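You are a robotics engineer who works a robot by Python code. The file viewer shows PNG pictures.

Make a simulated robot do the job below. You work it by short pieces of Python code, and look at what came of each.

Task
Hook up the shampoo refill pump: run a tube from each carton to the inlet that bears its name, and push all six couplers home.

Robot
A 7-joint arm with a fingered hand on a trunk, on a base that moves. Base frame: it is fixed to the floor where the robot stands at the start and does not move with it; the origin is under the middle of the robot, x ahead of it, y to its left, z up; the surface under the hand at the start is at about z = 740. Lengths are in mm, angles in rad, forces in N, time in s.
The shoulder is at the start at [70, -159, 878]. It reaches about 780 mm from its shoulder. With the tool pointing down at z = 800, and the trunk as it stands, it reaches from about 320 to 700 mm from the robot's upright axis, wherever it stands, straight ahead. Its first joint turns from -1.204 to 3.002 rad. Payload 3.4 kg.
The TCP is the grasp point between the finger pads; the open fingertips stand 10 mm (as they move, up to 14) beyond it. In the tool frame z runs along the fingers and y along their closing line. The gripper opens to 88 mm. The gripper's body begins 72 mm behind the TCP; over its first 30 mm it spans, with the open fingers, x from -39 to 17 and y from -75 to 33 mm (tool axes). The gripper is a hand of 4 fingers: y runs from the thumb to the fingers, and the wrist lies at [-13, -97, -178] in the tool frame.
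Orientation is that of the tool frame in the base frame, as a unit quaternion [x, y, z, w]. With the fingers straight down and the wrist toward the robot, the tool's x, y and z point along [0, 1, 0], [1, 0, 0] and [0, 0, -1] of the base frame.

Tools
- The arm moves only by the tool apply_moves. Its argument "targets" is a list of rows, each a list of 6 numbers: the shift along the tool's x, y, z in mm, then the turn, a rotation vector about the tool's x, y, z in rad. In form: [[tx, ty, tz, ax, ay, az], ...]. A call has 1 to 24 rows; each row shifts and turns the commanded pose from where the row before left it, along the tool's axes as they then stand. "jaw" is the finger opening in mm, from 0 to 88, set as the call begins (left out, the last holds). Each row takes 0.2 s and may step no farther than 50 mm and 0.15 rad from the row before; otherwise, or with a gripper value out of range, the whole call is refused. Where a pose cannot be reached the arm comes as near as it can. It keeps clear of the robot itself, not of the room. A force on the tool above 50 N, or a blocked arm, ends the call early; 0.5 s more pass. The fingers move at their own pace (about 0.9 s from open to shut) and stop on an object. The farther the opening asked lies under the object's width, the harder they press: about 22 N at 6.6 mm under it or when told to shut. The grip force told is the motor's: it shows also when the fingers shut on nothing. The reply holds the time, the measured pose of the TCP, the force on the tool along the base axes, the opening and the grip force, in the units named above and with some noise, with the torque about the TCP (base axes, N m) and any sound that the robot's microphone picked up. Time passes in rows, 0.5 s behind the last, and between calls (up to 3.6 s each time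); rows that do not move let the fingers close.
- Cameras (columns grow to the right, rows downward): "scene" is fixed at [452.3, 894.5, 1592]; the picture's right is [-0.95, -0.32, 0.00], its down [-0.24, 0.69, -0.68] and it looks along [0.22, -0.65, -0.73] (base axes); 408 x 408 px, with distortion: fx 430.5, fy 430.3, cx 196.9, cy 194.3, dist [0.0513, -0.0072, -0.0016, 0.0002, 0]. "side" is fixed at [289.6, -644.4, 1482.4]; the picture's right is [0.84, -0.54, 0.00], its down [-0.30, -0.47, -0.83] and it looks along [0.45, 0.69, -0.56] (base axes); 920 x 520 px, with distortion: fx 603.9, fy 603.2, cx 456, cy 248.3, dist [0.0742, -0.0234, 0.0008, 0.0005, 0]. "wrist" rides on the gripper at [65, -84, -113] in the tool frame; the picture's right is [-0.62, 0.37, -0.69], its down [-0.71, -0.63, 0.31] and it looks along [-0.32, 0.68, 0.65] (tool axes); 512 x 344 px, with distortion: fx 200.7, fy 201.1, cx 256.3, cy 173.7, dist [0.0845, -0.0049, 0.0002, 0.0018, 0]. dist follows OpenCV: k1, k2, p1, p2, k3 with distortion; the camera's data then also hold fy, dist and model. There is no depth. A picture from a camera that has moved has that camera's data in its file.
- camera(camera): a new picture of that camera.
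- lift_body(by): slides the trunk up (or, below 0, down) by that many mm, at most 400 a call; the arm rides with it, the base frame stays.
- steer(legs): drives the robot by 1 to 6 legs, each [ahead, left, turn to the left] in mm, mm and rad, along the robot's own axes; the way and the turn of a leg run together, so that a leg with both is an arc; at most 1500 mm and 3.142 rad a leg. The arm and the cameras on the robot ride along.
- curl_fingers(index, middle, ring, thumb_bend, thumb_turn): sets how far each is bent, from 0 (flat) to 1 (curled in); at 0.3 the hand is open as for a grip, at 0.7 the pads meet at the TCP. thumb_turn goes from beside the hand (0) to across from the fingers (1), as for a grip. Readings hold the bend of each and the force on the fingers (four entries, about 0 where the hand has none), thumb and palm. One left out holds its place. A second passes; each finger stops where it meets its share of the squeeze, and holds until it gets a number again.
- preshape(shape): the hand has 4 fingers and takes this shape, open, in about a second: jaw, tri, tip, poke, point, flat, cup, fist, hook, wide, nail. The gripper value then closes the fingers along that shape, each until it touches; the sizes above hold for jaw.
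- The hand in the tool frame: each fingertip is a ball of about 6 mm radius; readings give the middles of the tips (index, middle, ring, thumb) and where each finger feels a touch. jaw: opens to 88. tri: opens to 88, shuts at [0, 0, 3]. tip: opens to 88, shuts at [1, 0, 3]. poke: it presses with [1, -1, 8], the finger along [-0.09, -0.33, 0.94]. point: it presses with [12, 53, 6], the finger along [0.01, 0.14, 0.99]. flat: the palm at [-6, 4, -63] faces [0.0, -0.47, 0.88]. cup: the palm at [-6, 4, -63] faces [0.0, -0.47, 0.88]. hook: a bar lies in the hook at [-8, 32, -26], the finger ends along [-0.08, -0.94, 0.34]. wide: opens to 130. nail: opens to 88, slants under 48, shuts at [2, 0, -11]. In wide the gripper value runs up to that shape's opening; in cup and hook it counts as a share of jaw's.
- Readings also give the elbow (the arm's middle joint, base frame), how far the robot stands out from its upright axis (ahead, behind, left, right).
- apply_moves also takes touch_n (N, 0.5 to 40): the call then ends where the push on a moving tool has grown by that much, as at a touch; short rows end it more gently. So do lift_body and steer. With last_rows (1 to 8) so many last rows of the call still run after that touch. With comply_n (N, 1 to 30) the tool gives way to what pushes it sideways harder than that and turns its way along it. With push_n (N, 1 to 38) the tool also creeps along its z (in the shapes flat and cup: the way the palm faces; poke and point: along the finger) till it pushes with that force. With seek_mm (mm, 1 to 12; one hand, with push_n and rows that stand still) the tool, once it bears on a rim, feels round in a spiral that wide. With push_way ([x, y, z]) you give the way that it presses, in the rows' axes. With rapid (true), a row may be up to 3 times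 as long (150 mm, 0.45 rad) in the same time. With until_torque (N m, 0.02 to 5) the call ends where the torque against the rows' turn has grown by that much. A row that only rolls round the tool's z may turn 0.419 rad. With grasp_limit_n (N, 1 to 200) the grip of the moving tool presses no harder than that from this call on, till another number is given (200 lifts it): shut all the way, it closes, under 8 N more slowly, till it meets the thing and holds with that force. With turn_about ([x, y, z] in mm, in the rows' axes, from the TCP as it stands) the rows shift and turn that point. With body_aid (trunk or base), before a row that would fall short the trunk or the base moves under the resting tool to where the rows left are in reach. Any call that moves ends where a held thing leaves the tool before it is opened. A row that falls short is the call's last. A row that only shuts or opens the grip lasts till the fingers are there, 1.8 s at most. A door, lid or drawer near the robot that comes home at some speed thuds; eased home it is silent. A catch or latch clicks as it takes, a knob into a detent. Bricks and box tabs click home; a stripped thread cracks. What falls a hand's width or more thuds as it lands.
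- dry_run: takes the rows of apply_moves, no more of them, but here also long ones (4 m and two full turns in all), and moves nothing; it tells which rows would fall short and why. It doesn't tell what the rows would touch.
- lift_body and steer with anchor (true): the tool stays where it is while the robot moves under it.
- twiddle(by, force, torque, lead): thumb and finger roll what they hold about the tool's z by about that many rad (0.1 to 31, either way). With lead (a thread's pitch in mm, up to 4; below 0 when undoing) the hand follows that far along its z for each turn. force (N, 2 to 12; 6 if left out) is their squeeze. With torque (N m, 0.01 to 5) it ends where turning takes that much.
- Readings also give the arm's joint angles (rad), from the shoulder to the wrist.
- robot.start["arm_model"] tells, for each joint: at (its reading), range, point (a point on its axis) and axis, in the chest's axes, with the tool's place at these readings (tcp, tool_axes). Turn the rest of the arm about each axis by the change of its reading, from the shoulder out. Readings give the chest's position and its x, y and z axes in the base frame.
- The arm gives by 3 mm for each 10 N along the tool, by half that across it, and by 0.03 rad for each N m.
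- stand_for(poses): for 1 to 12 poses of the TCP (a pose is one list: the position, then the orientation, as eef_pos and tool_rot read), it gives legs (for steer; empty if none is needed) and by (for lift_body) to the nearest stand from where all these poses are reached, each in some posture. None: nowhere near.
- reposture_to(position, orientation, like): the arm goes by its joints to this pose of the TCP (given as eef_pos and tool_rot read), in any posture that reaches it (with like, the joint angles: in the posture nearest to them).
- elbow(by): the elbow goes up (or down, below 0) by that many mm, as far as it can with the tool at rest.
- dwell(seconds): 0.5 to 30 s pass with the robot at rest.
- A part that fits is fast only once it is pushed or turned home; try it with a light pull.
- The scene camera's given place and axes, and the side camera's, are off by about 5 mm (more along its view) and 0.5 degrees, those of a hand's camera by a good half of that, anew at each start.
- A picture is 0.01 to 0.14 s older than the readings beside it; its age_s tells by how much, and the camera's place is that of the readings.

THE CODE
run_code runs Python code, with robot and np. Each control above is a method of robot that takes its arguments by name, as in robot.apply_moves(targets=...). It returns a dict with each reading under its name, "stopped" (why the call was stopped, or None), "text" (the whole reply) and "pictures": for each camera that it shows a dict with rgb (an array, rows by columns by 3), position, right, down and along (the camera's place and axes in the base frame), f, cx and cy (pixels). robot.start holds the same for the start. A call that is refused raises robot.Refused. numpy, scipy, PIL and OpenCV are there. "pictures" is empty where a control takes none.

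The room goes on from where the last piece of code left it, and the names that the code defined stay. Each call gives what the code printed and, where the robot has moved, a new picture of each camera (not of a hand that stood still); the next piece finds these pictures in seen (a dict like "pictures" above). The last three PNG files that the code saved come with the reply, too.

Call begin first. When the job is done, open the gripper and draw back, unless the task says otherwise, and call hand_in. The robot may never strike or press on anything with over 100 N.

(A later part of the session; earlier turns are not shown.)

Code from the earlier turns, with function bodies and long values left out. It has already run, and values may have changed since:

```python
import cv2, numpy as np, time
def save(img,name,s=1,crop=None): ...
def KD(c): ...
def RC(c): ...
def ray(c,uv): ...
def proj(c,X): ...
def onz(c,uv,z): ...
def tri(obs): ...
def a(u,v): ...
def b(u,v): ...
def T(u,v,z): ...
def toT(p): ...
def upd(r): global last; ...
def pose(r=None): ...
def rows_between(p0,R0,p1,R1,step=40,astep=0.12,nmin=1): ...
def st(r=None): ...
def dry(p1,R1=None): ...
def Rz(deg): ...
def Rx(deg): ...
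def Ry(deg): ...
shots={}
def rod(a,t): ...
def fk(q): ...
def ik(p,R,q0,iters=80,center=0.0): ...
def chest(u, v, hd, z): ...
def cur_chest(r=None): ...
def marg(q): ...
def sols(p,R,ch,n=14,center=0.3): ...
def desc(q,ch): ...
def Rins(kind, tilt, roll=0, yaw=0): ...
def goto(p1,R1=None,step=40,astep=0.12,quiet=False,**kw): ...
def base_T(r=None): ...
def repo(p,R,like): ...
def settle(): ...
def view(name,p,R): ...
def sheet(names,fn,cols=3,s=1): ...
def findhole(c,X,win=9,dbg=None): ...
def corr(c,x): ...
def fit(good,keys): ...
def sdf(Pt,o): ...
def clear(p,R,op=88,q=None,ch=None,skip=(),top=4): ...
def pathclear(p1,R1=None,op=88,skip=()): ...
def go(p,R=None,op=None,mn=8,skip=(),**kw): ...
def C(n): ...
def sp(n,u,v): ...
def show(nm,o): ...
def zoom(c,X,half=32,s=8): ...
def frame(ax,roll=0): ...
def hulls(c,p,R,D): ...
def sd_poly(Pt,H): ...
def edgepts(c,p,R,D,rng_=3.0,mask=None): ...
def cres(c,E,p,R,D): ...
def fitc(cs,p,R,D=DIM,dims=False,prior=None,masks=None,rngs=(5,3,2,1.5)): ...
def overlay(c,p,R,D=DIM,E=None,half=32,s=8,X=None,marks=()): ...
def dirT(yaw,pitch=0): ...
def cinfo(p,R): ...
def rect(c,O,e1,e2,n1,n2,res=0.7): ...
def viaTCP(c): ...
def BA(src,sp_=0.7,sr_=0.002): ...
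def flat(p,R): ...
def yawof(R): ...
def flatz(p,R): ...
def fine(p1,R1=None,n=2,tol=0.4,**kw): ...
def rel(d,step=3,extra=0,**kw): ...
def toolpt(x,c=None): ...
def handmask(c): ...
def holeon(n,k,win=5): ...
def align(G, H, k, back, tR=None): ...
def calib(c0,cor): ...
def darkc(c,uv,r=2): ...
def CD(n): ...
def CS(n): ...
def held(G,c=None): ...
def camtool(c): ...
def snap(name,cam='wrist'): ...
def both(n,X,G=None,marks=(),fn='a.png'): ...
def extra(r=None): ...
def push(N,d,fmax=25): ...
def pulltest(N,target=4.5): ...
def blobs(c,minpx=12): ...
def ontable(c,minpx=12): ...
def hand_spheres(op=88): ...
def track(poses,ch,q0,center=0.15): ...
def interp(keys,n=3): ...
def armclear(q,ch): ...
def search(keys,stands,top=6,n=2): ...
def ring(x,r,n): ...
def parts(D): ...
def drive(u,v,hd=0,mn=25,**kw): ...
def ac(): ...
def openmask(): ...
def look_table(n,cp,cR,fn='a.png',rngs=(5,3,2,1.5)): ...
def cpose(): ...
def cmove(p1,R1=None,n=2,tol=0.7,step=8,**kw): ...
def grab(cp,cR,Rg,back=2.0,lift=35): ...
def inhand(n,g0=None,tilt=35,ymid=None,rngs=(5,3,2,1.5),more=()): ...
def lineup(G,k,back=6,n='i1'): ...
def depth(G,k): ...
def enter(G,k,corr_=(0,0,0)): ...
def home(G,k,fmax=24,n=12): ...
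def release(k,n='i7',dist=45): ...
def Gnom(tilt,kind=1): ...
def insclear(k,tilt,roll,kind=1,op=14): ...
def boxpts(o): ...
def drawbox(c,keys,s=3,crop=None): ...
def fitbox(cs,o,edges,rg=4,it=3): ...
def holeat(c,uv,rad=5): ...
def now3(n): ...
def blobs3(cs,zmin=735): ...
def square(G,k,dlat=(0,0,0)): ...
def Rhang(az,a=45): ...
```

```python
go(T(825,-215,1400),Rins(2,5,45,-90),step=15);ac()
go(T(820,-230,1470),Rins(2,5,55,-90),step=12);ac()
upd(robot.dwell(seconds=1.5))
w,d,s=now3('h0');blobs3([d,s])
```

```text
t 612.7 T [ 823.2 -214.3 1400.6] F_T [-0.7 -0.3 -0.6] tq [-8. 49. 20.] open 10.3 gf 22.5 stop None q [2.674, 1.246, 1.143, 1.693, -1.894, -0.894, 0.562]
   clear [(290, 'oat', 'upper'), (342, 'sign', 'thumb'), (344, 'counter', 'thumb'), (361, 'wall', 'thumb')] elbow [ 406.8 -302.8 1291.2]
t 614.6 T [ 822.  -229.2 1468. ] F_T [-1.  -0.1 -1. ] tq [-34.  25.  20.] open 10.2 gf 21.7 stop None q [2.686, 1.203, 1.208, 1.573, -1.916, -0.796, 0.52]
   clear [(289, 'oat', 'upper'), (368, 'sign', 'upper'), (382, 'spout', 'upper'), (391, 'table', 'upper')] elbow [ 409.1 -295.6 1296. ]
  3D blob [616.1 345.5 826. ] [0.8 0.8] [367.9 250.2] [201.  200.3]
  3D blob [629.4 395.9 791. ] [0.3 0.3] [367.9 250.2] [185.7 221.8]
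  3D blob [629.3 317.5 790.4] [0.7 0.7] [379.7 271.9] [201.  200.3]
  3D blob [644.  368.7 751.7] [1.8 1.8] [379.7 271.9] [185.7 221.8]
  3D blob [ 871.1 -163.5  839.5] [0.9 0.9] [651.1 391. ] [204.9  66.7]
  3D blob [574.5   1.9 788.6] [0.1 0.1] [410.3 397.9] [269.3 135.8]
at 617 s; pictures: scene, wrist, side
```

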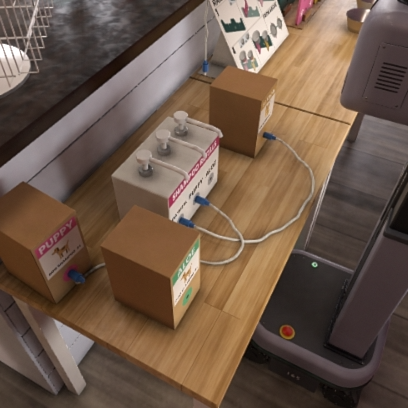

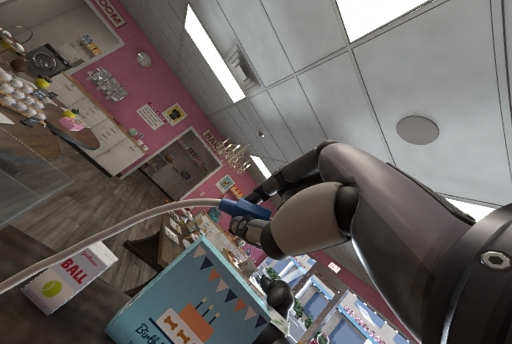

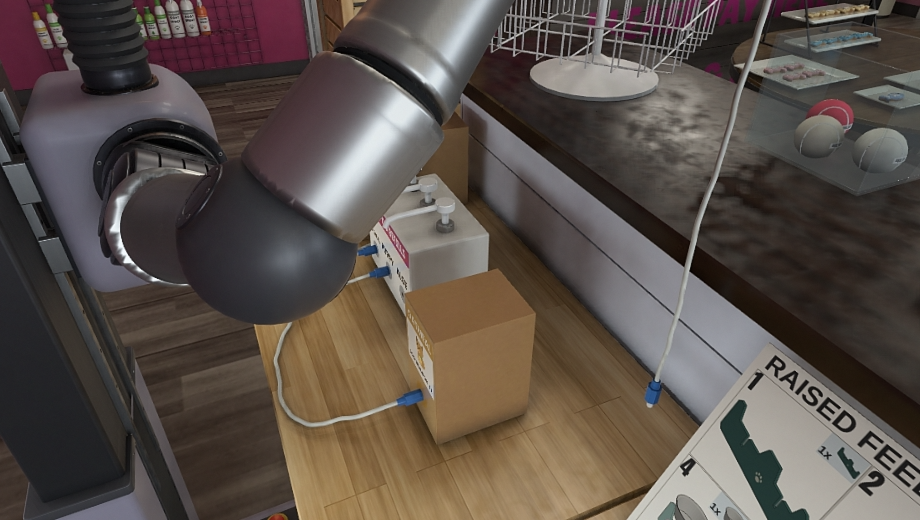

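```python
drive(60,115);st();print(base_T())
go(T(500,-230,1470),step=15);ac()
go(T(420,-180,1478),Rins(2,5,40,-90),step=12);ac()
upd(robot.dwell(seconds=1.5))
w,d,s=now3('h1');blobs3([d,s])
```

```text
base [ 62.6 117.3   0.6] None
t 623.0 T [ 610.3 -228.  1467.6] F_T [-0.3  0.4 -0.1] tq [-16.  38.  10.] open 10.6 gf 22.5 stop None q [2.686, 1.203, 1.208, 1.573, -1.916, -0.796, 0.52]
(np.float64(62.57389280551442), np.float64(117.25339201560008), np.float64(0.5910415140114875))
t 625.5 T [ 499.1 -228.5 1469.8] F_T [0.2 0.7 0.3] tq [-20.  -3.   0.] open 10.6 gf 22.3 stop None q [2.779, 1.431, 1.429, 1.852, -1.869, -1.105, 0.456]
   clear [(456, 'table', 'upper'), (459, 'oat', 'upper'), (485, 'sign', 'thumb'), (534, 'spout', 'upper')] elbow [ 160.7 -312.  1251.9]
t 628.6 T [ 421.8 -180.5 1478.6] F_T [-0.7  0.7 -0.2] tq [-39.  -6.  20.] open 10.7 gf 22.1 stop None q [2.751, 1.26, 1.716, 1.806, -1.686, -1.609, 0.489]
   clear [(457, 'table', 'upper'), (460, 'oat', 'upper'), (535, 'spout', 'upper'), (548, 'sign', 'thumb')] elbow [ 170.1 -300.7 1296. ]
  3D blob [615.9 345.5 825.8] [1. 1.] [367.9 250.3] [201.1 200.4]
  3D blob [628.9 395.7 790.8] [0.2 0.2] [367.9 250.3] [186.1 222. ]
  3D blob [629.4 317.3 790.1] [0.2 0.2] [380.1 272. ] [201.1 200.4]
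  3D blob [643.8 368.3 751.4] [1. 1.] [380.1 272. ] [186.1 222. ]
  3D blob [575.    2.3 788.3] [0.3 0.3] [410.3 397.8] [269.  135.8]
  3D blob [ 477.5 -148.6  838.8] [0.4 0.4] [375.1 484.6] [321.9 103. ]
at 631 s; pictures: scene, wrist, side
```

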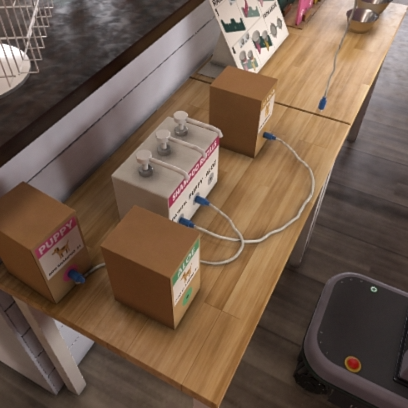

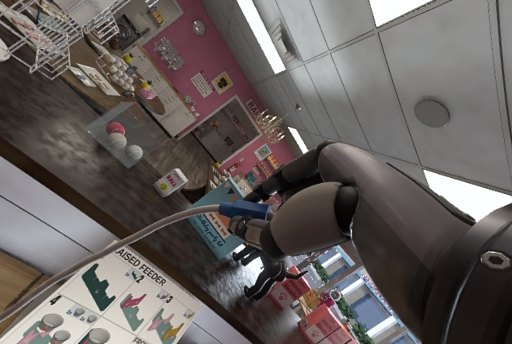

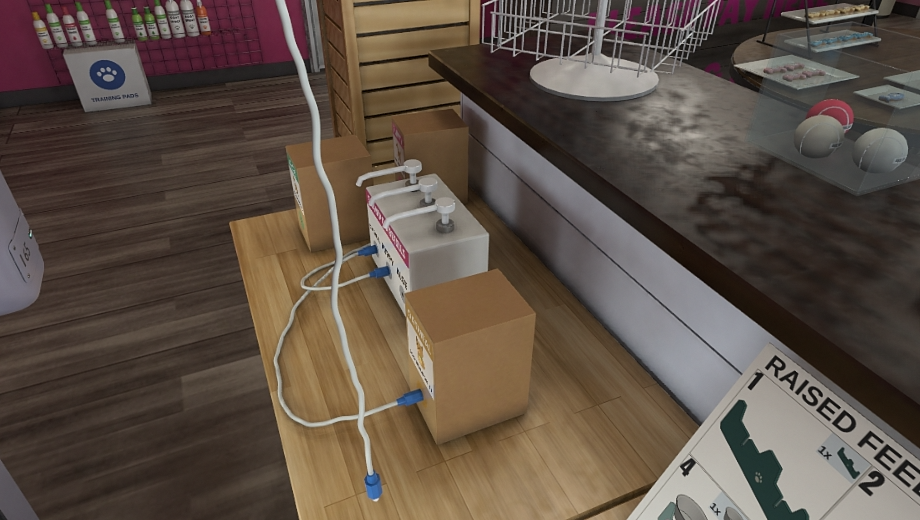

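```python
drive(45,655);st();print(base_T())
go(T(404,525,1470),step=12);ac()
upd(robot.dwell(seconds=1.5))
w,d,s=now3('h2');blobs3([d,s])
```

```text
base [ 50.1 646.7  -0.8] None
t 638.5 T [ 404.9  346.4 1478.7] F_T [ 0.4 -0.3 -1.2] tq [ 10.   2. -20.] open 10.6 gf 22.1 stop None q [2.752, 1.26, 1.717, 1.806, -1.686, -1.611, 0.489]
(np.float64(50.14921264942045), np.float64(646.7047753578469), np.float64(-0.7840571943024879))
Traceback (most recent call last):
  File "code109", line 2, in <module>
    go(T(404,525,1470),step=12);ac()
    ~~^^^^^^^^^^^^^^^^^^^^^^^^^
  File "code15", line 41, in go
    if not t.startswith('every row'): raise RuntimeError(t.split('\n')[0])
                                      ^^^^^^^^^^^^^^^^^^^^^^^^^^^^^^^^^^^^
RuntimeError: would fall short: row 11, 12 (row 11: the arm would meet the robot's body; short by 6.0 mm and 0.0 rad; the last pose is in reach with the trunk moved by -50.0 mm; with body_aid the robot looks for a place from which the rows are in reach)
at 639 s; pictures: scene, wrist, side
```

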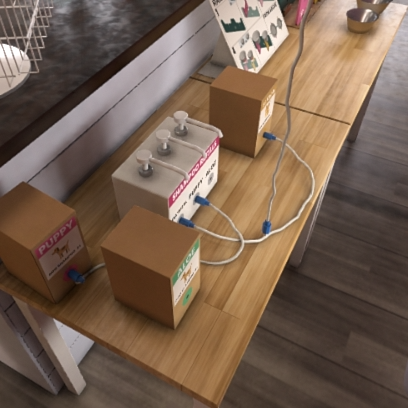

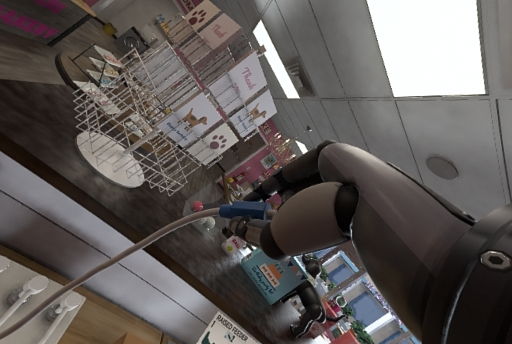

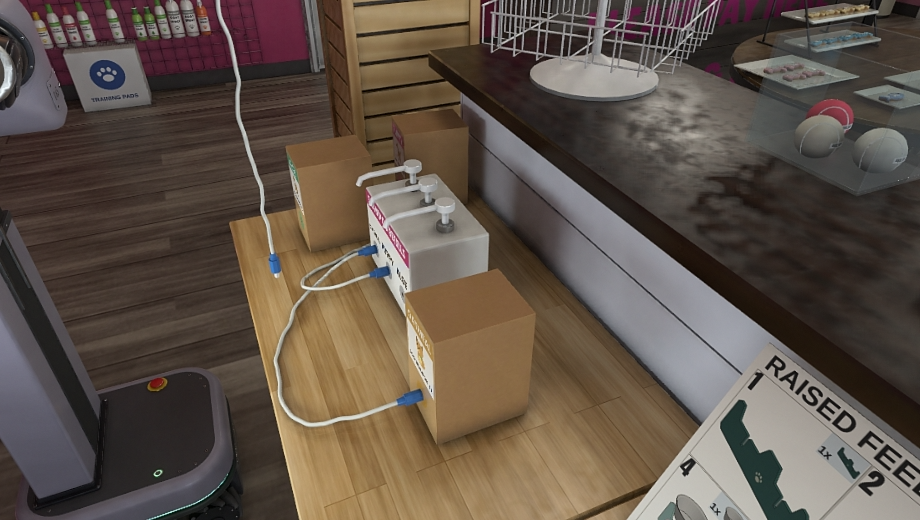

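```python
drive(45,720);st();print(base_T())
go(T(404,530,1450),step=12);ac()
upd(robot.dwell(seconds=1.5))
w,d,s=now3('h2');blobs3([d,s])
```

```text
base [ 46.6 719.1  -0.3] None
t 644.2 T [ 401.8  425.9 1480.9] F_T [-0.5  1.1  0. ] tq [ 23.  44. -10.] open 10.6 gf 22.3 stop None q [2.752, 1.258, 1.717, 1.806, -1.686, -1.611, 0.489]
(np.float64(46.60595440451426), np.float64(719.0835382721846), np.float64(-0.2683951786847481))
t 647.1 T [ 402.5  526.2 1446.7] F_T [-0.1 -0.3 -0.7] tq [17. 23. 10.] open 10.5 gf 21.8 stop None q [2.672, 1.122, 1.773, 2.044, -1.719, -1.662, 0.853]
   clear [(424, 'aloe', 'upper'), (467, 'table', 'upper'), (492, 'spout', 'upper'), (543, 'pump', 'upper')] elbow [ 176.4  321.6 1324.7]
  3D blob [450.6 539.3 804.9] [0.6 0.6] [263.6 228.3] [228.6 299.1]
  3D blob [615.9 345.4 825.8] [0.9 0.9] [367.9 250.3] [201.2 200.4]
  3D blob [629.4 396.  790.7] [0.3 0.3] [367.9 250.3] [185.7 221.9]
  3D blob [629.4 317.2 790.1] [0.2 0.2] [380. 272.] [201.2 200.4]
  3D blob [644.3 368.6 751.3] [1.6 1.6] [380. 272.] [185.7 221.9]
  3D blob [574.8   2.5 788.2] [0. 0.] [410.2 397.8] [269.1 136. ]
at 650 s; pictures: scene, wrist, side
```

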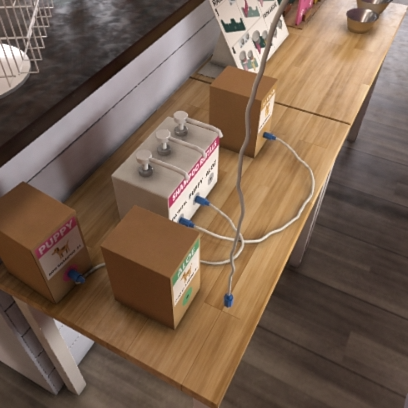

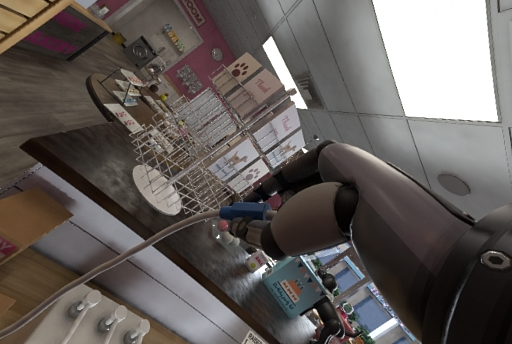

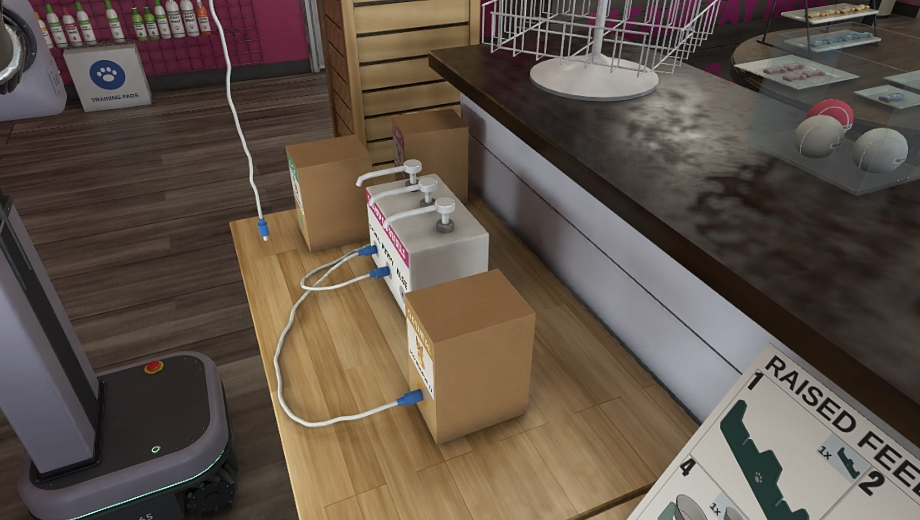

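```python
go(T(415,552,1430),step=10)
go(T(416,550,1406),step=6)
go(T(420,475,1372),step=10)
go(T(425,335,1262),Rins(2,5,30,-90),step=15);ac()
w,d,s=now3('h3');blobs3([d,s]);ontable(d)
```

```text
t 654.7 T [ 417.   553.8 1430.6] F_T [-0.8  0.6  0.5] tq [-11.   8.  20.] open 10.3 gf 21.8 stop None q [2.649, 1.079, 1.738, 2.101, -1.754, -1.639, 0.958]
t 656.4 T [ 415.9  550.  1406.8] F_T [ 0.6  0.7 -0.7] tq [18. 13.  0.] open 10.2 gf 21.9 stop None q [2.634, 1.141, 1.723, 2.196, -1.765, -1.616, 0.993]
t 658.9 T [ 420.7  473.1 1372.6] F_T [ 0.4  0.2 -1.2] tq [18. 13. 10.] open 10.4 gf 22.3 stop None q [2.606, 1.45, 1.684, 2.271, -1.775, -1.499, 0.778]
t 662.0 T [ 422.4  336.6 1261.6] F_T [0.5 0.5 0.4] tq [  6. -39.   0.] open 10.2 gf 21.7 stop None q [2.459, 1.904, 1.597, 2.19, -1.707, -1.337, 0.255]
   clear [(343, 'spout', 'fing'), (370, 'aloe', 'thumb'), (402, 'knobs', 'fing'), (406, 'pump', 'fing')] elbow [  72.9  288.2 1141.5]
  3D blob [ 424.2  344.5 1259.6] [1.3 1.3] [204.4  24. ] [317.3  49. ]
  3D blob [ 430.5  514.9 1218.5] [1.1 1.1] [204.4  24. ] [266.1 134.9]
  3D blob [480.5 533.2 753.3] [1. 1.] [282.3 247.4] [215.1 302.6]
  3D blob [616.2 345.7 825.8] [0.8 0.8] [367.9 250.3] [201.  200.4]
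  3D blob [629.3 395.9 790.9] [0.2 0.2] [367.9 250.3] [185.7 221.9]
  3D blob [629.6 317.4 790.1] [0.5 0.5] [380. 272.] [201.  200.4]
  3D blob [644.2 368.6 751.4] [1.5 1.5] [380. 272.] [185.7 221.9]
  3D blob [ 525.6 -164.5  985.6] [3.7 3.7] [410.3 397.7] [317.3  49. ]
  blob [480.  539.3] px 110 axis 109
  blob [643.7 455.4] px 130 axis 10
  blob [643.3 370.9] px 149 axis 6
  blob [585.4  35.9] px 241 axis 4
at 663 s; pictures: scene, wrist, side
```

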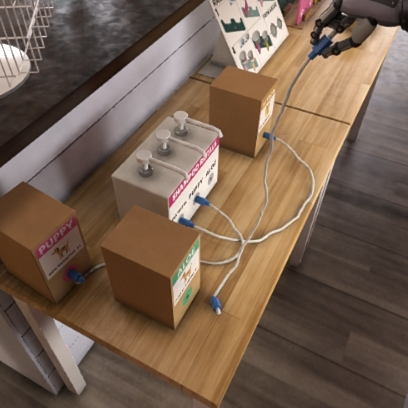

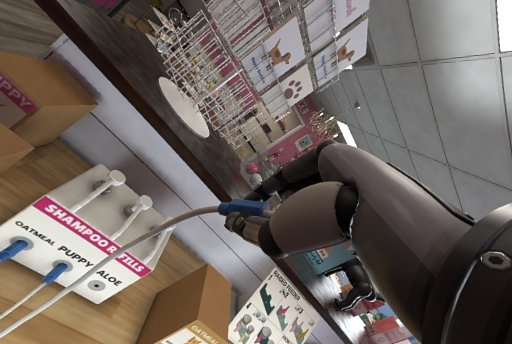

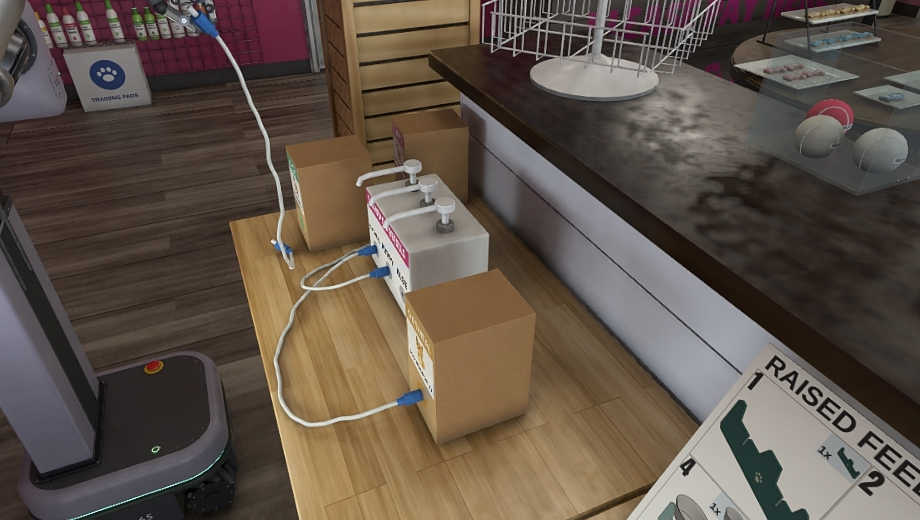

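```python
drive(-30,430,anchor=True);st();print(base_T())
go(T(430,225,1160),step=15)
go(T(445,85,1010),step=15);ac()
w,d,s=now3('h4');blobs3([d,s]);ontable(d)
```

```text
base [-31.5 427.8  -0.6] None
t 673.5 T [ 423.8  332.6 1260. ] F_T [0.1 0.2 0.7] tq [-31.   5.  10.] open 10.5 gf 22.7 stop None q [2.351, 0.944, 1.484, 2.307, -2.032, -1.503, 1.349]
(np.float64(-31.454109962366857), np.float64(427.84055320466683), np.float64(-0.5548740762501584))
t 676.2 T [ 427.8  225.7 1159.6] F_T [-0.1 -0.2 -0.2] tq [ 13. -18. -40.] open 10.5 gf 21.8 stop None q [2.208, 1.454, 1.264, 2.506, -2.361, -1.232, 1.18]
t 679.8 T [ 444.3   83.1 1013.6] F_T [ 1.  -0.1 -0.5] tq [-13.  18.  10.] open 9.9 gf 22.3 stop None q [1.953, 1.831, 0.981, 2.231, -2.789, -0.571, 1.052]
   clear [(151, 'oat', 'fing'), (214, 'spout', 'fing'), (238, 'pump', 'fing'), (259, 'table', 'thumb')] elbow [  -5.1   -5.8 1155.1]
  3D blob [616.1 345.4 825.9] [0.7 0.7] [367.9 250.3] [201.  200.3]
  3D blob [629.2 395.8 790.8] [0. 0.] [367.9 250.3] [185.9 221.9]
  3D blob [ 444.6   83.  1009.4] [1.4 1.4] [287.3 270.5] [321.   97.4]
  3D blob [629.5 317.2 790.2] [0.5 0.5] [380. 272.] [201.  200.3]
  3D blob [644.  368.5 751.3] [1.4 1.4] [380. 272.] [185.9 221.9]
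  3D blob [574.6   2.4 788.2] [0.1 0.1] [410.3 397.8] [269.2 136. ]
  blob [643.7 455.3] px 129 axis 9
  blob [473.8 451.8] px 259 axis 104
  blob [643.3 370.8] px 146 axis 7
  blob [585.3  35.9] px 243 axis 3
at 680 s; pictures: scene, wrist, side
```

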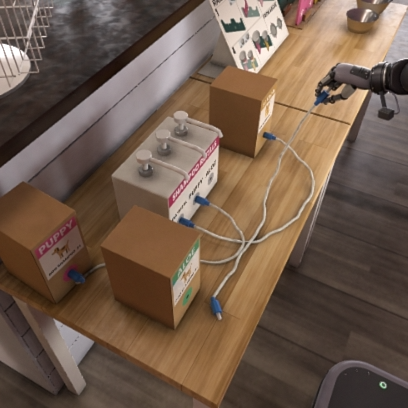

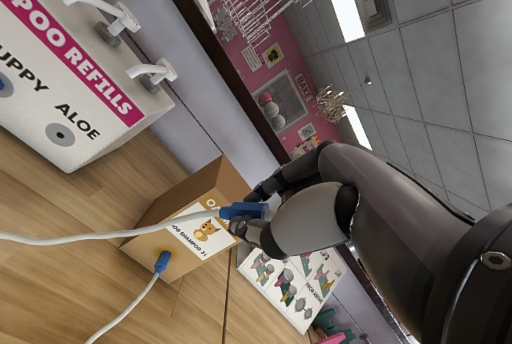

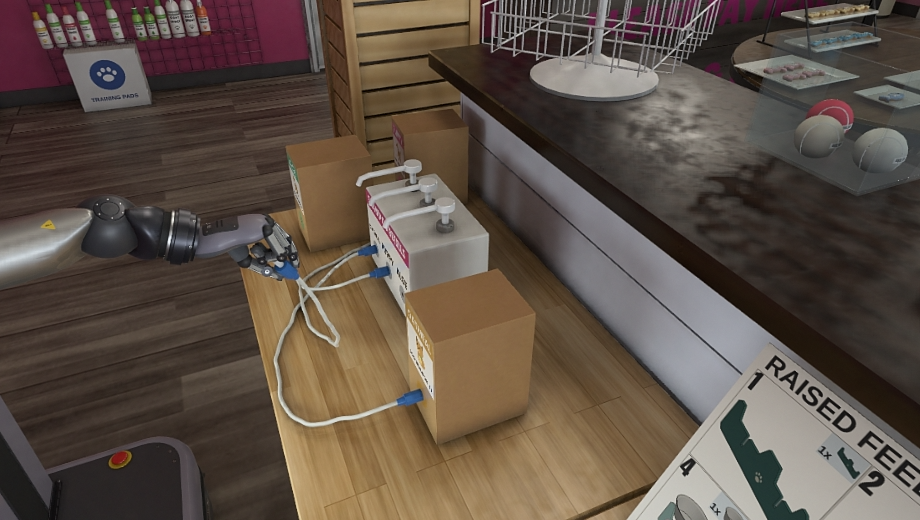

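```python
tp,tR=w['tp'],w['tR']
for a in (35,50,65):
    ax=np.array([-np.cos(np.radians(a)),0,-np.sin(np.radians(a))]);R0=np.array([ax,[0,1,0],np.cross(ax,[0,1,0])]).T
    p,R,D,Es,q=fitc([w,d,s],tp+tR@(np.array([0,0,3.])+ax*0),tR@R0,masks=[handmask(w),None,None])
    g=(tR.T@(p-tp),tR.T@R);print(a,g[0],g[1][:,0],q,cinfo(p,R))
save(np.hstack([overlay(c,p,R,half=h,s=s_) for c,h,s_ in ((w,40,8),(d,32,10),(s,20,16))]),'a.png')
```

```text
35 [ 2.5 -1.4  7.1] [-0.7 -0.  -0.7] (98, 0.46) centre [ 447.2   84.5 1004.7] yaw -119.0 pitch 39.2 roll -28 tip [ 437.    66.2 1021.8]
50 [-0.1 -2.4  3. ] [-0.6  0.1 -0.8] (102, 0.76) centre [ 444.1   82.2 1007.9] yaw -122.0 pitch 52.9 roll -23 tip [ 435.5   68.4 1029.4]
65 [-4.  -1.4 -1.5] [-0.5  0.1 -0.9] (153, 0.42) centre [ 442.5   78.8 1012.5] yaw -134.8 pitch 57.0 roll 7 tip [ 432.2   68.4 1035.2]
at 680 s; pictures: a.png
```

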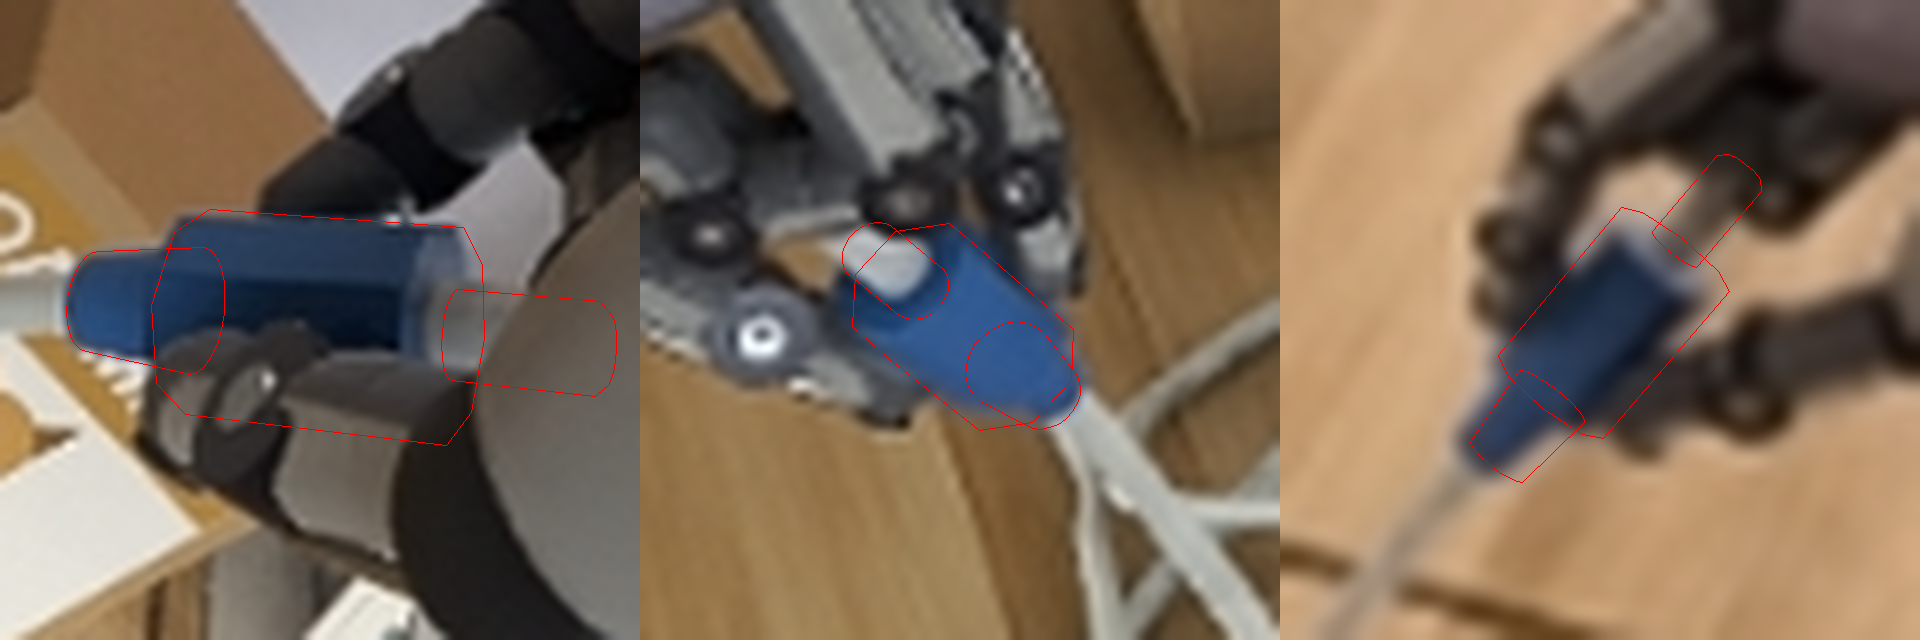

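```python
drive(0,80,anchor=True);st();print(base_T())
upd(robot.lift_body(by=-120,anchor=True));st();print(cur_chest()[0])
for yaw in (-60,-45,-30,-15):
  for roll in (0,15):
    R=Rins(2,-45,roll,yaw);p=T(490,-105,757)
    print(yaw,roll,clear(p,R,36,top=2),dry(p,R).split('\n')[0][:150])
```

```text
base [-26.4 348.5  -0.3] None
t 682.6 T [ 443.8   86.4 1012.6] F_T [ 0.2  0.1 -0.5] tq [ 5. 31. 10.] open 9.9 gf 21.8 stop None q [2.735, 1.997, 0.264, 2.412, -2.861, -0.922, 0.901]
(np.float64(-26.368722301064082), np.float64(348.51975623228213), np.float64(-0.2683951786847481))
t 685.0 T [ 446.    85.4 1013.3] F_T [-0.4  0.  -1.1] tq [10.  2.  0.] open 9.9 gf 21.7 stop None q [2.889, 1.775, 0.531, 2.433, -2.402, -1.115, 0.853]
[  32.7  347.  1069.7]
-60 0 [(8, 'table', 'thumb'), (70, 'oat', 'fing')] would fall short: row 10, 11, 12 (row 10: the arm is stretched; short by 4.0 mm and 0.017 rad; no clear posture reaches the last pose from here; it do
-60 15 [(2, 'table', 'thumb'), (77, 'oat', 'fing')] would fall short: row 10, 11, 12 (row 10: the arm is stretched; short by 6.0 mm and 0.017 rad; no clear posture reaches the last pose from here; it do
-45 0 [(8, 'table', 'thumb'), (61, 'oat', 'fing')] would fall short: row 10, 11, 12 (row 10: the arm is stretched; short by 22.0 mm and 0.087 rad; no clear posture reaches the last pose from here; it d
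-45 15 [(2, 'table', 'thumb'), (71, 'oat', 'fing')] would fall short: row 10, 11, 12 (row 10: the arm is stretched; short by 26.0 mm and 0.105 rad; no clear posture reaches the last pose from here; it d
-30 0 [(8, 'table', 'thumb'), (53, 'oat', 'fing')] would fall short: row 9, 10, 11, 12 (row 9: the arm is stretched; short by 9.0 mm and 0.052 rad; no clear posture reaches the last pose from here; it 
-30 15 [(2, 'table', 'thumb'), (64, 'oat', 'fing')] would fall short: row 9, 10, 11, 12 (row 9: the arm is stretched; short by 15.0 mm and 0.07 rad; no clear posture reaches the last pose from here; it 
-15 0 [(8, 'table', 'thumb'), (45, 'oat', 'palm')] would fall short: row 9, 10, 11, 12 (row 9: the arm is stretched; short by 22.0 mm and 0.122 rad; no clear posture reaches the last pose from here; it
-15 15 [(2, 'table', 'thumb'), (52, 'oat', 'fing')] would fall short: row 9, 10, 11, 12 (row 9: the arm is stretched; short by 29.0 mm and 0.157 rad; no clear posture reaches the last pose from here; it
at 685 s; pictures: scene, wrist, side
```

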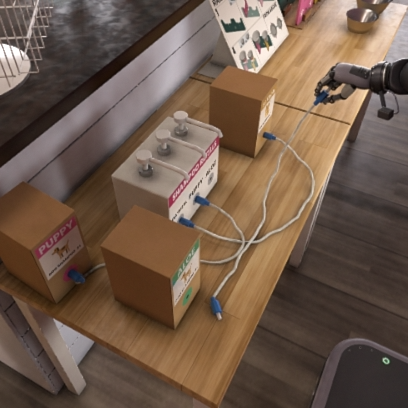

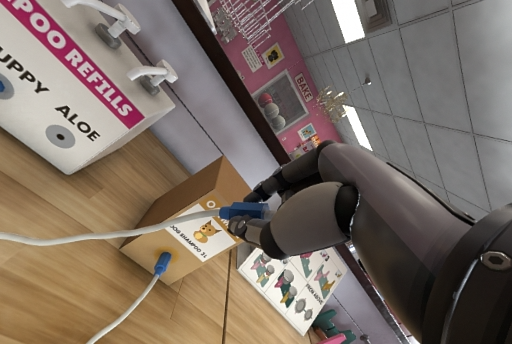

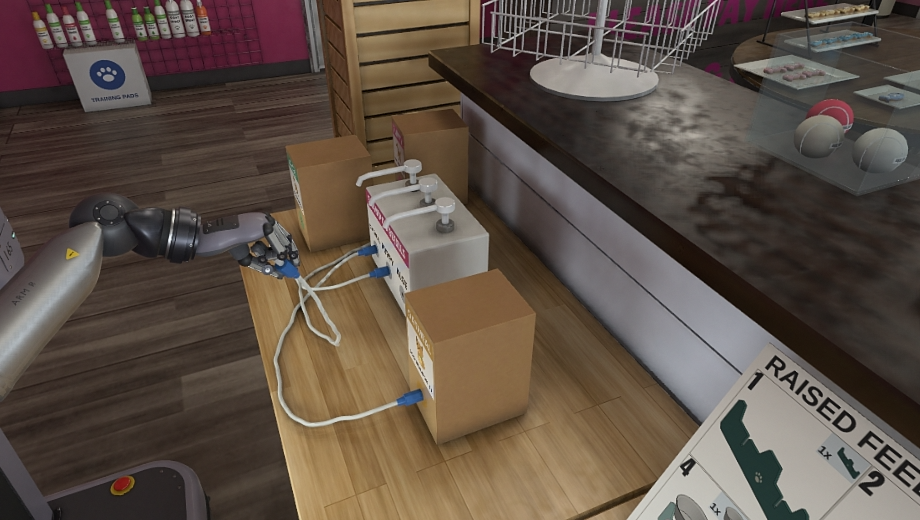

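```python
go(T(462,-5,915),Rins(2,-20,10,-80),step=12);ac()
drive(10,100,anchor=True);st();print(base_T());extra()
for yaw in (-60,-45,-30,-15):
  for roll in (0,):
    R=Rins(2,-45,roll,yaw);p=T(490,-105,757)
    print(yaw,roll,clear(p,R,36,top=2),dry(p,R).split('\n')[0][:150])
```

```text
t 688.6 T [462.9  -5.9 915.1] F_T [-0.4 -0.4  0.1] tq [-3. 20. 40.] open 10.5 gf 21.5 stop None q [2.697, 1.682, 0.501, 1.7, -1.197, -0.864, -0.175]
   clear [(89, 'oat', 'fing'), (164, 'table', 'thumb'), (249, 'pump', 'fing'), (256, 'spout', 'fing')] elbow [  59.   -85.7 1042.3]
base [12.1 98.9  0.2] None
t 694.2 T [461.8  -5.9 914.3] F_T [-0.7 -0.4  0.3] tq [-2. 10. 10.] open 10.5 gf 22.1 stop None q [2.398, 1.234, 0.642, 2.351, -2.145, -0.579, 1.323]
(np.float64(12.083949190268598), np.float64(98.85215309727454), np.float64(0.1899710574199109))
   | finger forces: [20.8, 0.8, 0.0, 0.1, 21.3, 0.0] ; fingertips: [[-0.2, 11.5, 2.8], [-6.5, -1.9, -50.1], [-21.0, -3.6, -54.4], [-0.5, -12.1, 2.3]] ; touch: [[-0.1, 7.5, 3.3], [-10.2, 3.7, -25.2], -, [0.3, -8.7, 2.6]]
-60 0 [(8, 'table', 'thumb'), (70, 'oat', 'fing')] every row is in reach
-45 0 [(8, 'table', 'thumb'), (61, 'oat', 'fing')] every row is in reach
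-30 0 [(8, 'table', 'thumb'), (53, 'oat', 'fing')] every row is in reach
-15 0 [(8, 'table', 'thumb'), (45, 'oat', 'palm')] every row is in reach
at 694 s; pictures: scene, wrist, side
```

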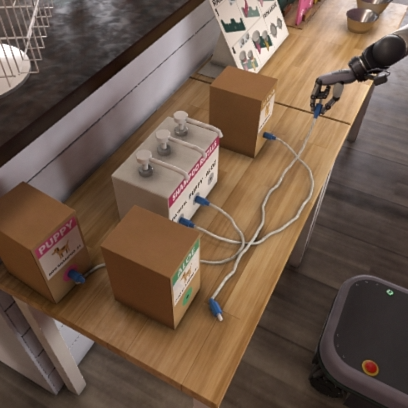

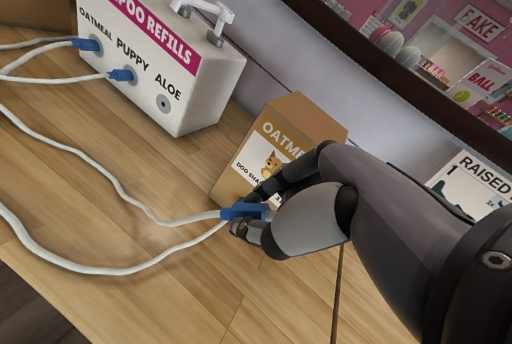

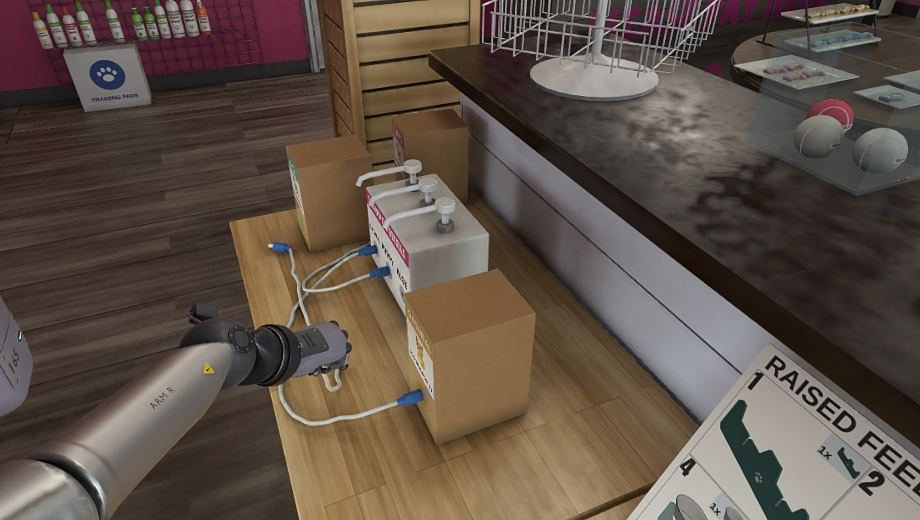

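```python
R=Rins(2,-45,0,-35)
go(T(480,-60,830),Rins(2,-35,3,-55),step=12)
go(T(495,-92,775),R,step=10);ac()
w,d,s=now3('h5')
r=rel([0,0,-21],step=1.5,touch_n=2.5);st();extra()
```

```text
t 696.6 T [480.6 -59.1 829. ] F_T [ 0.1 -1.  -0.3] tq [21. -7.  0.] open 10.5 gf 22.1 stop None q [1.801, 1.189, 0.953, 1.71, -0.541, -0.681, -0.581]
t 698.4 T [494.4 -92.  777.2] F_T [-0.3  0.4  0. ] tq [ 21.  -7. -20.] open 10.5 gf 21.6 stop None q [1.464, 0.812, 1.065, 0.969, -0.265, -1.326, -1.0]
   clear [(29, 'table', 'thumb'), (46, 'oat', 'fing'), (163, 'sign', 'forearm'), (283, 'pump', 'fing')] elbow [ 287.2 -247.3 1033. ]
t 702.3 T [494.3 -93.3 754. ] F_T [ 0.7 -1.   0.7] tq [  6. -39. -20.] open 10.5 gf 22.5 stop None q [1.405, 0.77, 1.066, 0.892, -0.244, -1.333, -1.047]
   | finger forces: [20.9, 0.0, 0.0, 0.0, 21.3, 0.0] ; fingertips: [[-0.2, 11.5, 2.8], [-6.5, -1.9, -50.1], [-21.0, -3.6, -54.4], [0.0, -13.4, 1.8]] ; touch: [[-0.1, 8.3, 3.2], -, -, [0.2, -9.4, 1.7]]
at 702 s; pictures: scene, wrist, side
```

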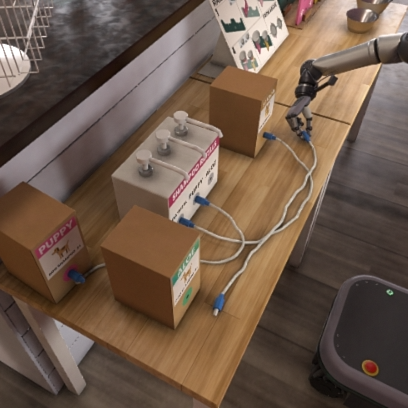

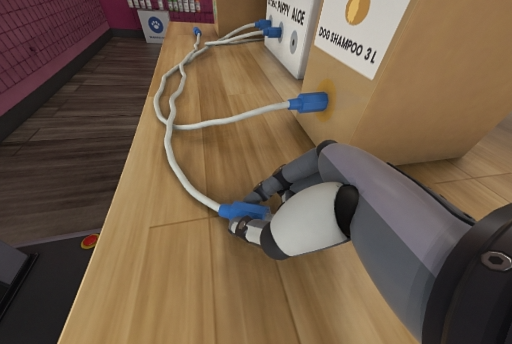

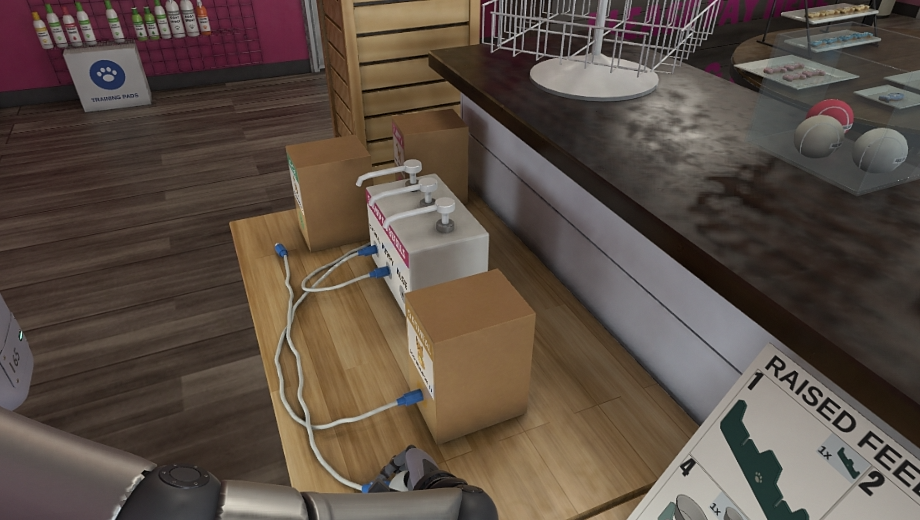

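```python
r=rel([0,0,-3],step=1,touch_n=2.5);st()
upd(robot.apply_moves(targets=[[0]*6]*3,jaw=22))
upd(robot.apply_moves(targets=[[0]*6]*3,jaw=36));st()
p0,R0=pose();rel(-R0[:,2]*30+np.array([0,0,30]),step=8);st()
w,d,s=now3('h6');blobs3([d,s]);ontable(w)
```

```text
t 707.5 T [495.8 -92.8 753.2] F_T [-0.4 -0.2  0.7] tq [ 33. -15.  20.] open 10.0 gf 22.2 stop stopped in row 3: the force on the tool changed by as much as was asked; the commanded pose now lies on the row's line, as far along as the tool got q [1.401, 0.764, 1.066, 0.881, -0.243, -1.337, -1.051]
t 710.7 T [494.6 -94.9 753.7] F_T [-0.3 -0.5 -0.4] tq [  2. -10. -10.] open 33.5 gf 0.0 stop None q [1.403, 0.77, 1.065, 0.888, -0.244, -1.335, -1.051]
t 712.6 T [ 512.3 -106.1  804.7] F_T [-0.3 -0.4 -0.3] tq [ -7. -21.  10.] open 33.5 gf 0.0 stop None q [1.508, 0.77, 1.054, 0.853, -0.248, -1.428, -0.981]
  3D blob [445.3 185.  975.6] [2.8 2.8] [280.6 249.8] [304.9 135. ]
  3D blob [475.  527.7 751.7] [0.2 0.2] [280.6 249.8] [218.9 302.2]
  3D blob [616.  345.5 826. ] [0.9 0.9] [367.9 250.2] [201.1 200.4]
  3D blob [629.1 395.7 791. ] [0. 0.] [367.9 250.2] [185.9 221.8]
  3D blob [629.4 317.2 790.1] [0.4 0.4] [380. 272.] [201.1 200.4]
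  3D blob [644.  368.3 751.5] [1.4 1.4] [380. 272.] [185.9 221.8]
  3D blob [574.5   2.2 788.4] [0.3 0.3] [410.3 397.8] [269.3 135.9]
  blob [670.7 521.3] px 203 axis 87
  blob [472.4 545.7] px 22 axis 91
  blob [600.3  60.5] px 352 axis 15
  blob [487.2 -95.3] px 328 axis 109
at 713 s; pictures: scene, wrist, side
```

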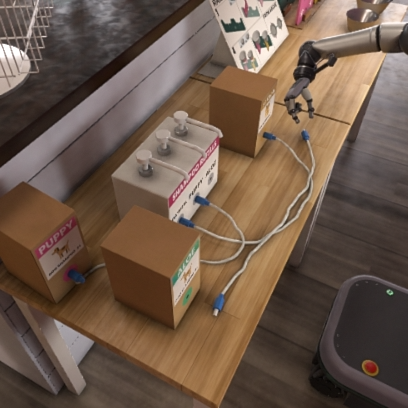

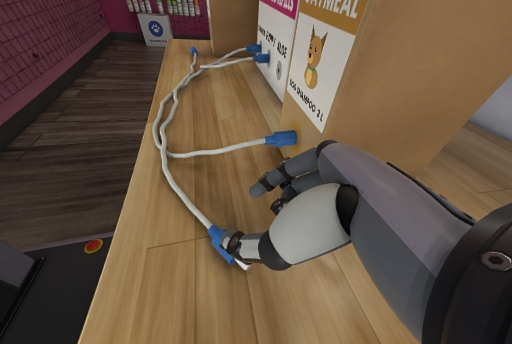

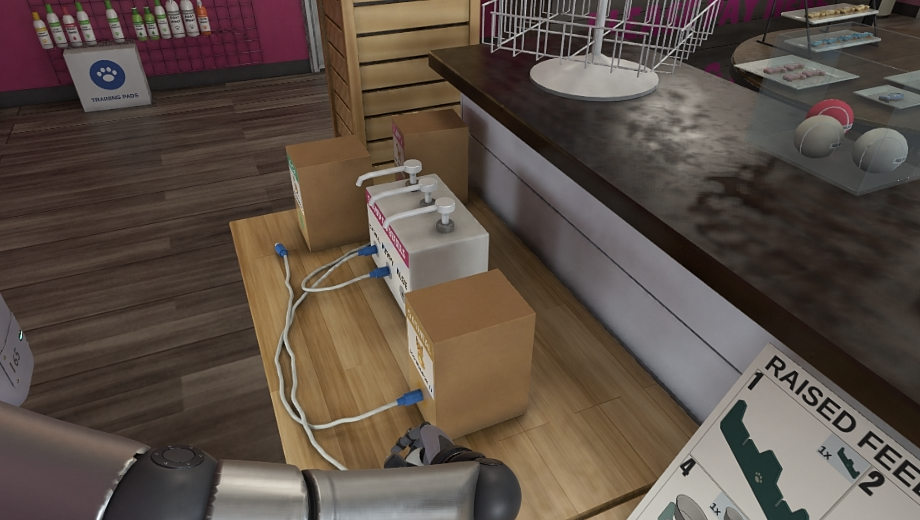

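```python
p,R,D,Es,q=fitc([w,s],T(488,-97,749),frame(dirT(-65)),prior=flatz,masks=[openmask(),None]);print(cinfo(p,R),q)
save(np.hstack([overlay(c,p,R,half=h,s=s_) for c,h,s_ in ((w,40,8),(s,20,16))]),'a.png')
cp,cR=p,R
y=yawof(cR)
for tilt in (35,42,45):
  for roll in (-10,0,10):
    Rg=Rins(1,tilt,roll,y);print(tilt,roll,clear(cp+[0,0,2],Rg,36,top=3))
for tilt in (35,40,42,45,50):
  for roll in (0,-10,-15,-20,-25):
    print(tilt,roll,insclear('i_aloe',tilt,roll))
```

```text
centre [494.7 -99.9 748.9] yaw -56.4 pitch -0.0 roll 0 tip [ 509.7 -122.3  748.9] (76, 0.19)
35 -10 [(-14, 'oat', 'cam'), (-2, 'table', 'thumb'), (128, 'pump', 'wrist')]
35 0 [(2, 'table', 'thumb'), (5, 'oat', 'cam'), (150, 'pump', 'wrist')]
35 10 [(-2, 'table', 'fing'), (25, 'oat', 'cam'), (174, 'pump', 'wrist')]
42 -10 [(-4, 'oat', 'cam'), (-2, 'table', 'thumb'), (127, 'pump', 'wrist')]
42 0 [(2, 'table', 'thumb'), (14, 'oat', 'cam'), (146, 'pump', 'wrist')]
42 10 [(-2, 'table', 'fing'), (34, 'oat', 'cam'), (169, 'pump', 'wrist')]
45 -10 [(-2, 'table', 'thumb'), (0, 'oat', 'cam'), (127, 'pump', 'wrist')]
45 0 [(2, 'table', 'thumb'), (18, 'oat', 'cam'), (145, 'pump', 'wrist')]
45 10 [(-2, 'table', 'fing'), (38, 'oat', 'cam'), (167, 'pump', 'wrist')]
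35 0 [(-15, 'spout', 'cam'), (-3, 'spout', 'cam')]
35 -10 [(2, 'spout', 'cam'), (3, 'pump', 'cam')]
35 -15 [(3, 'pump', 'cam'), (12, 'spout', 'cam')]
35 -20 [(3, 'pump', 'cam'), (23, 'pump', 'cam')]
35 -25 [(3, 'pump', 'cam'), (23, 'pump', 'cam')]
40 0 [(-8, 'spout', 'cam'), (9, 'spout', 'cam')]
40 -10 [(6, 'spout', 'cam'), (15, 'pump', 'cam')]
40 -15 [(15, 'pump', 'cam'), (16, 'spout', 'cam')]
40 -20 [(15, 'pump', 'cam'), (26, 'spout', 'cam')]
40 -25 [(15, 'pump', 'cam'), (35, 'pump', 'cam')]
42 0 [(-4, 'spout', 'cam'), (14, 'spout', 'cam')]
42 -10 [(9, 'spout', 'cam'), (17, 'pump', 'thumb')]
42 -15 [(17, 'pump', 'thumb'), (18, 'spout', 'cam')]
42 -20 [(17, 'pump', 'thumb'), (28, 'spout', 'cam')]
42 -25 [(17, 'pump', 'thumb'), (37, 'pump', 'thumb')]
45 0 [(3, 'spout', 'cam'), (18, 'pump', 'thumb')]
45 -10 [(14, 'spout', 'cam'), (18, 'pump', 'thumb')]
45 -15 [(18, 'pump', 'thumb'), (23, 'spout', 'cam')]
45 -20 [(18, 'pump', 'thumb'), (32, 'spout', 'cam')]
45 -25 [(18, 'pump', 'thumb'), (38, 'pump', 'thumb')]
50 0 [(15, 'spout', 'cam'), (19, 'pump', 'thumb')]
50 -10 [(19, 'pump', 'thumb'), (25, 'spout', 'cam')]
50 -15 [(19, 'pump', 'thumb'), (32, 'spout', 'cam')]
50 -20 [(19, 'pump', 'thumb'), (39, 'pump', 'thumb')]
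50 -25 [(19, 'pump', 'thumb'), (39, 'pump', 'thumb')]
at 713 s; pictures: a.png
```

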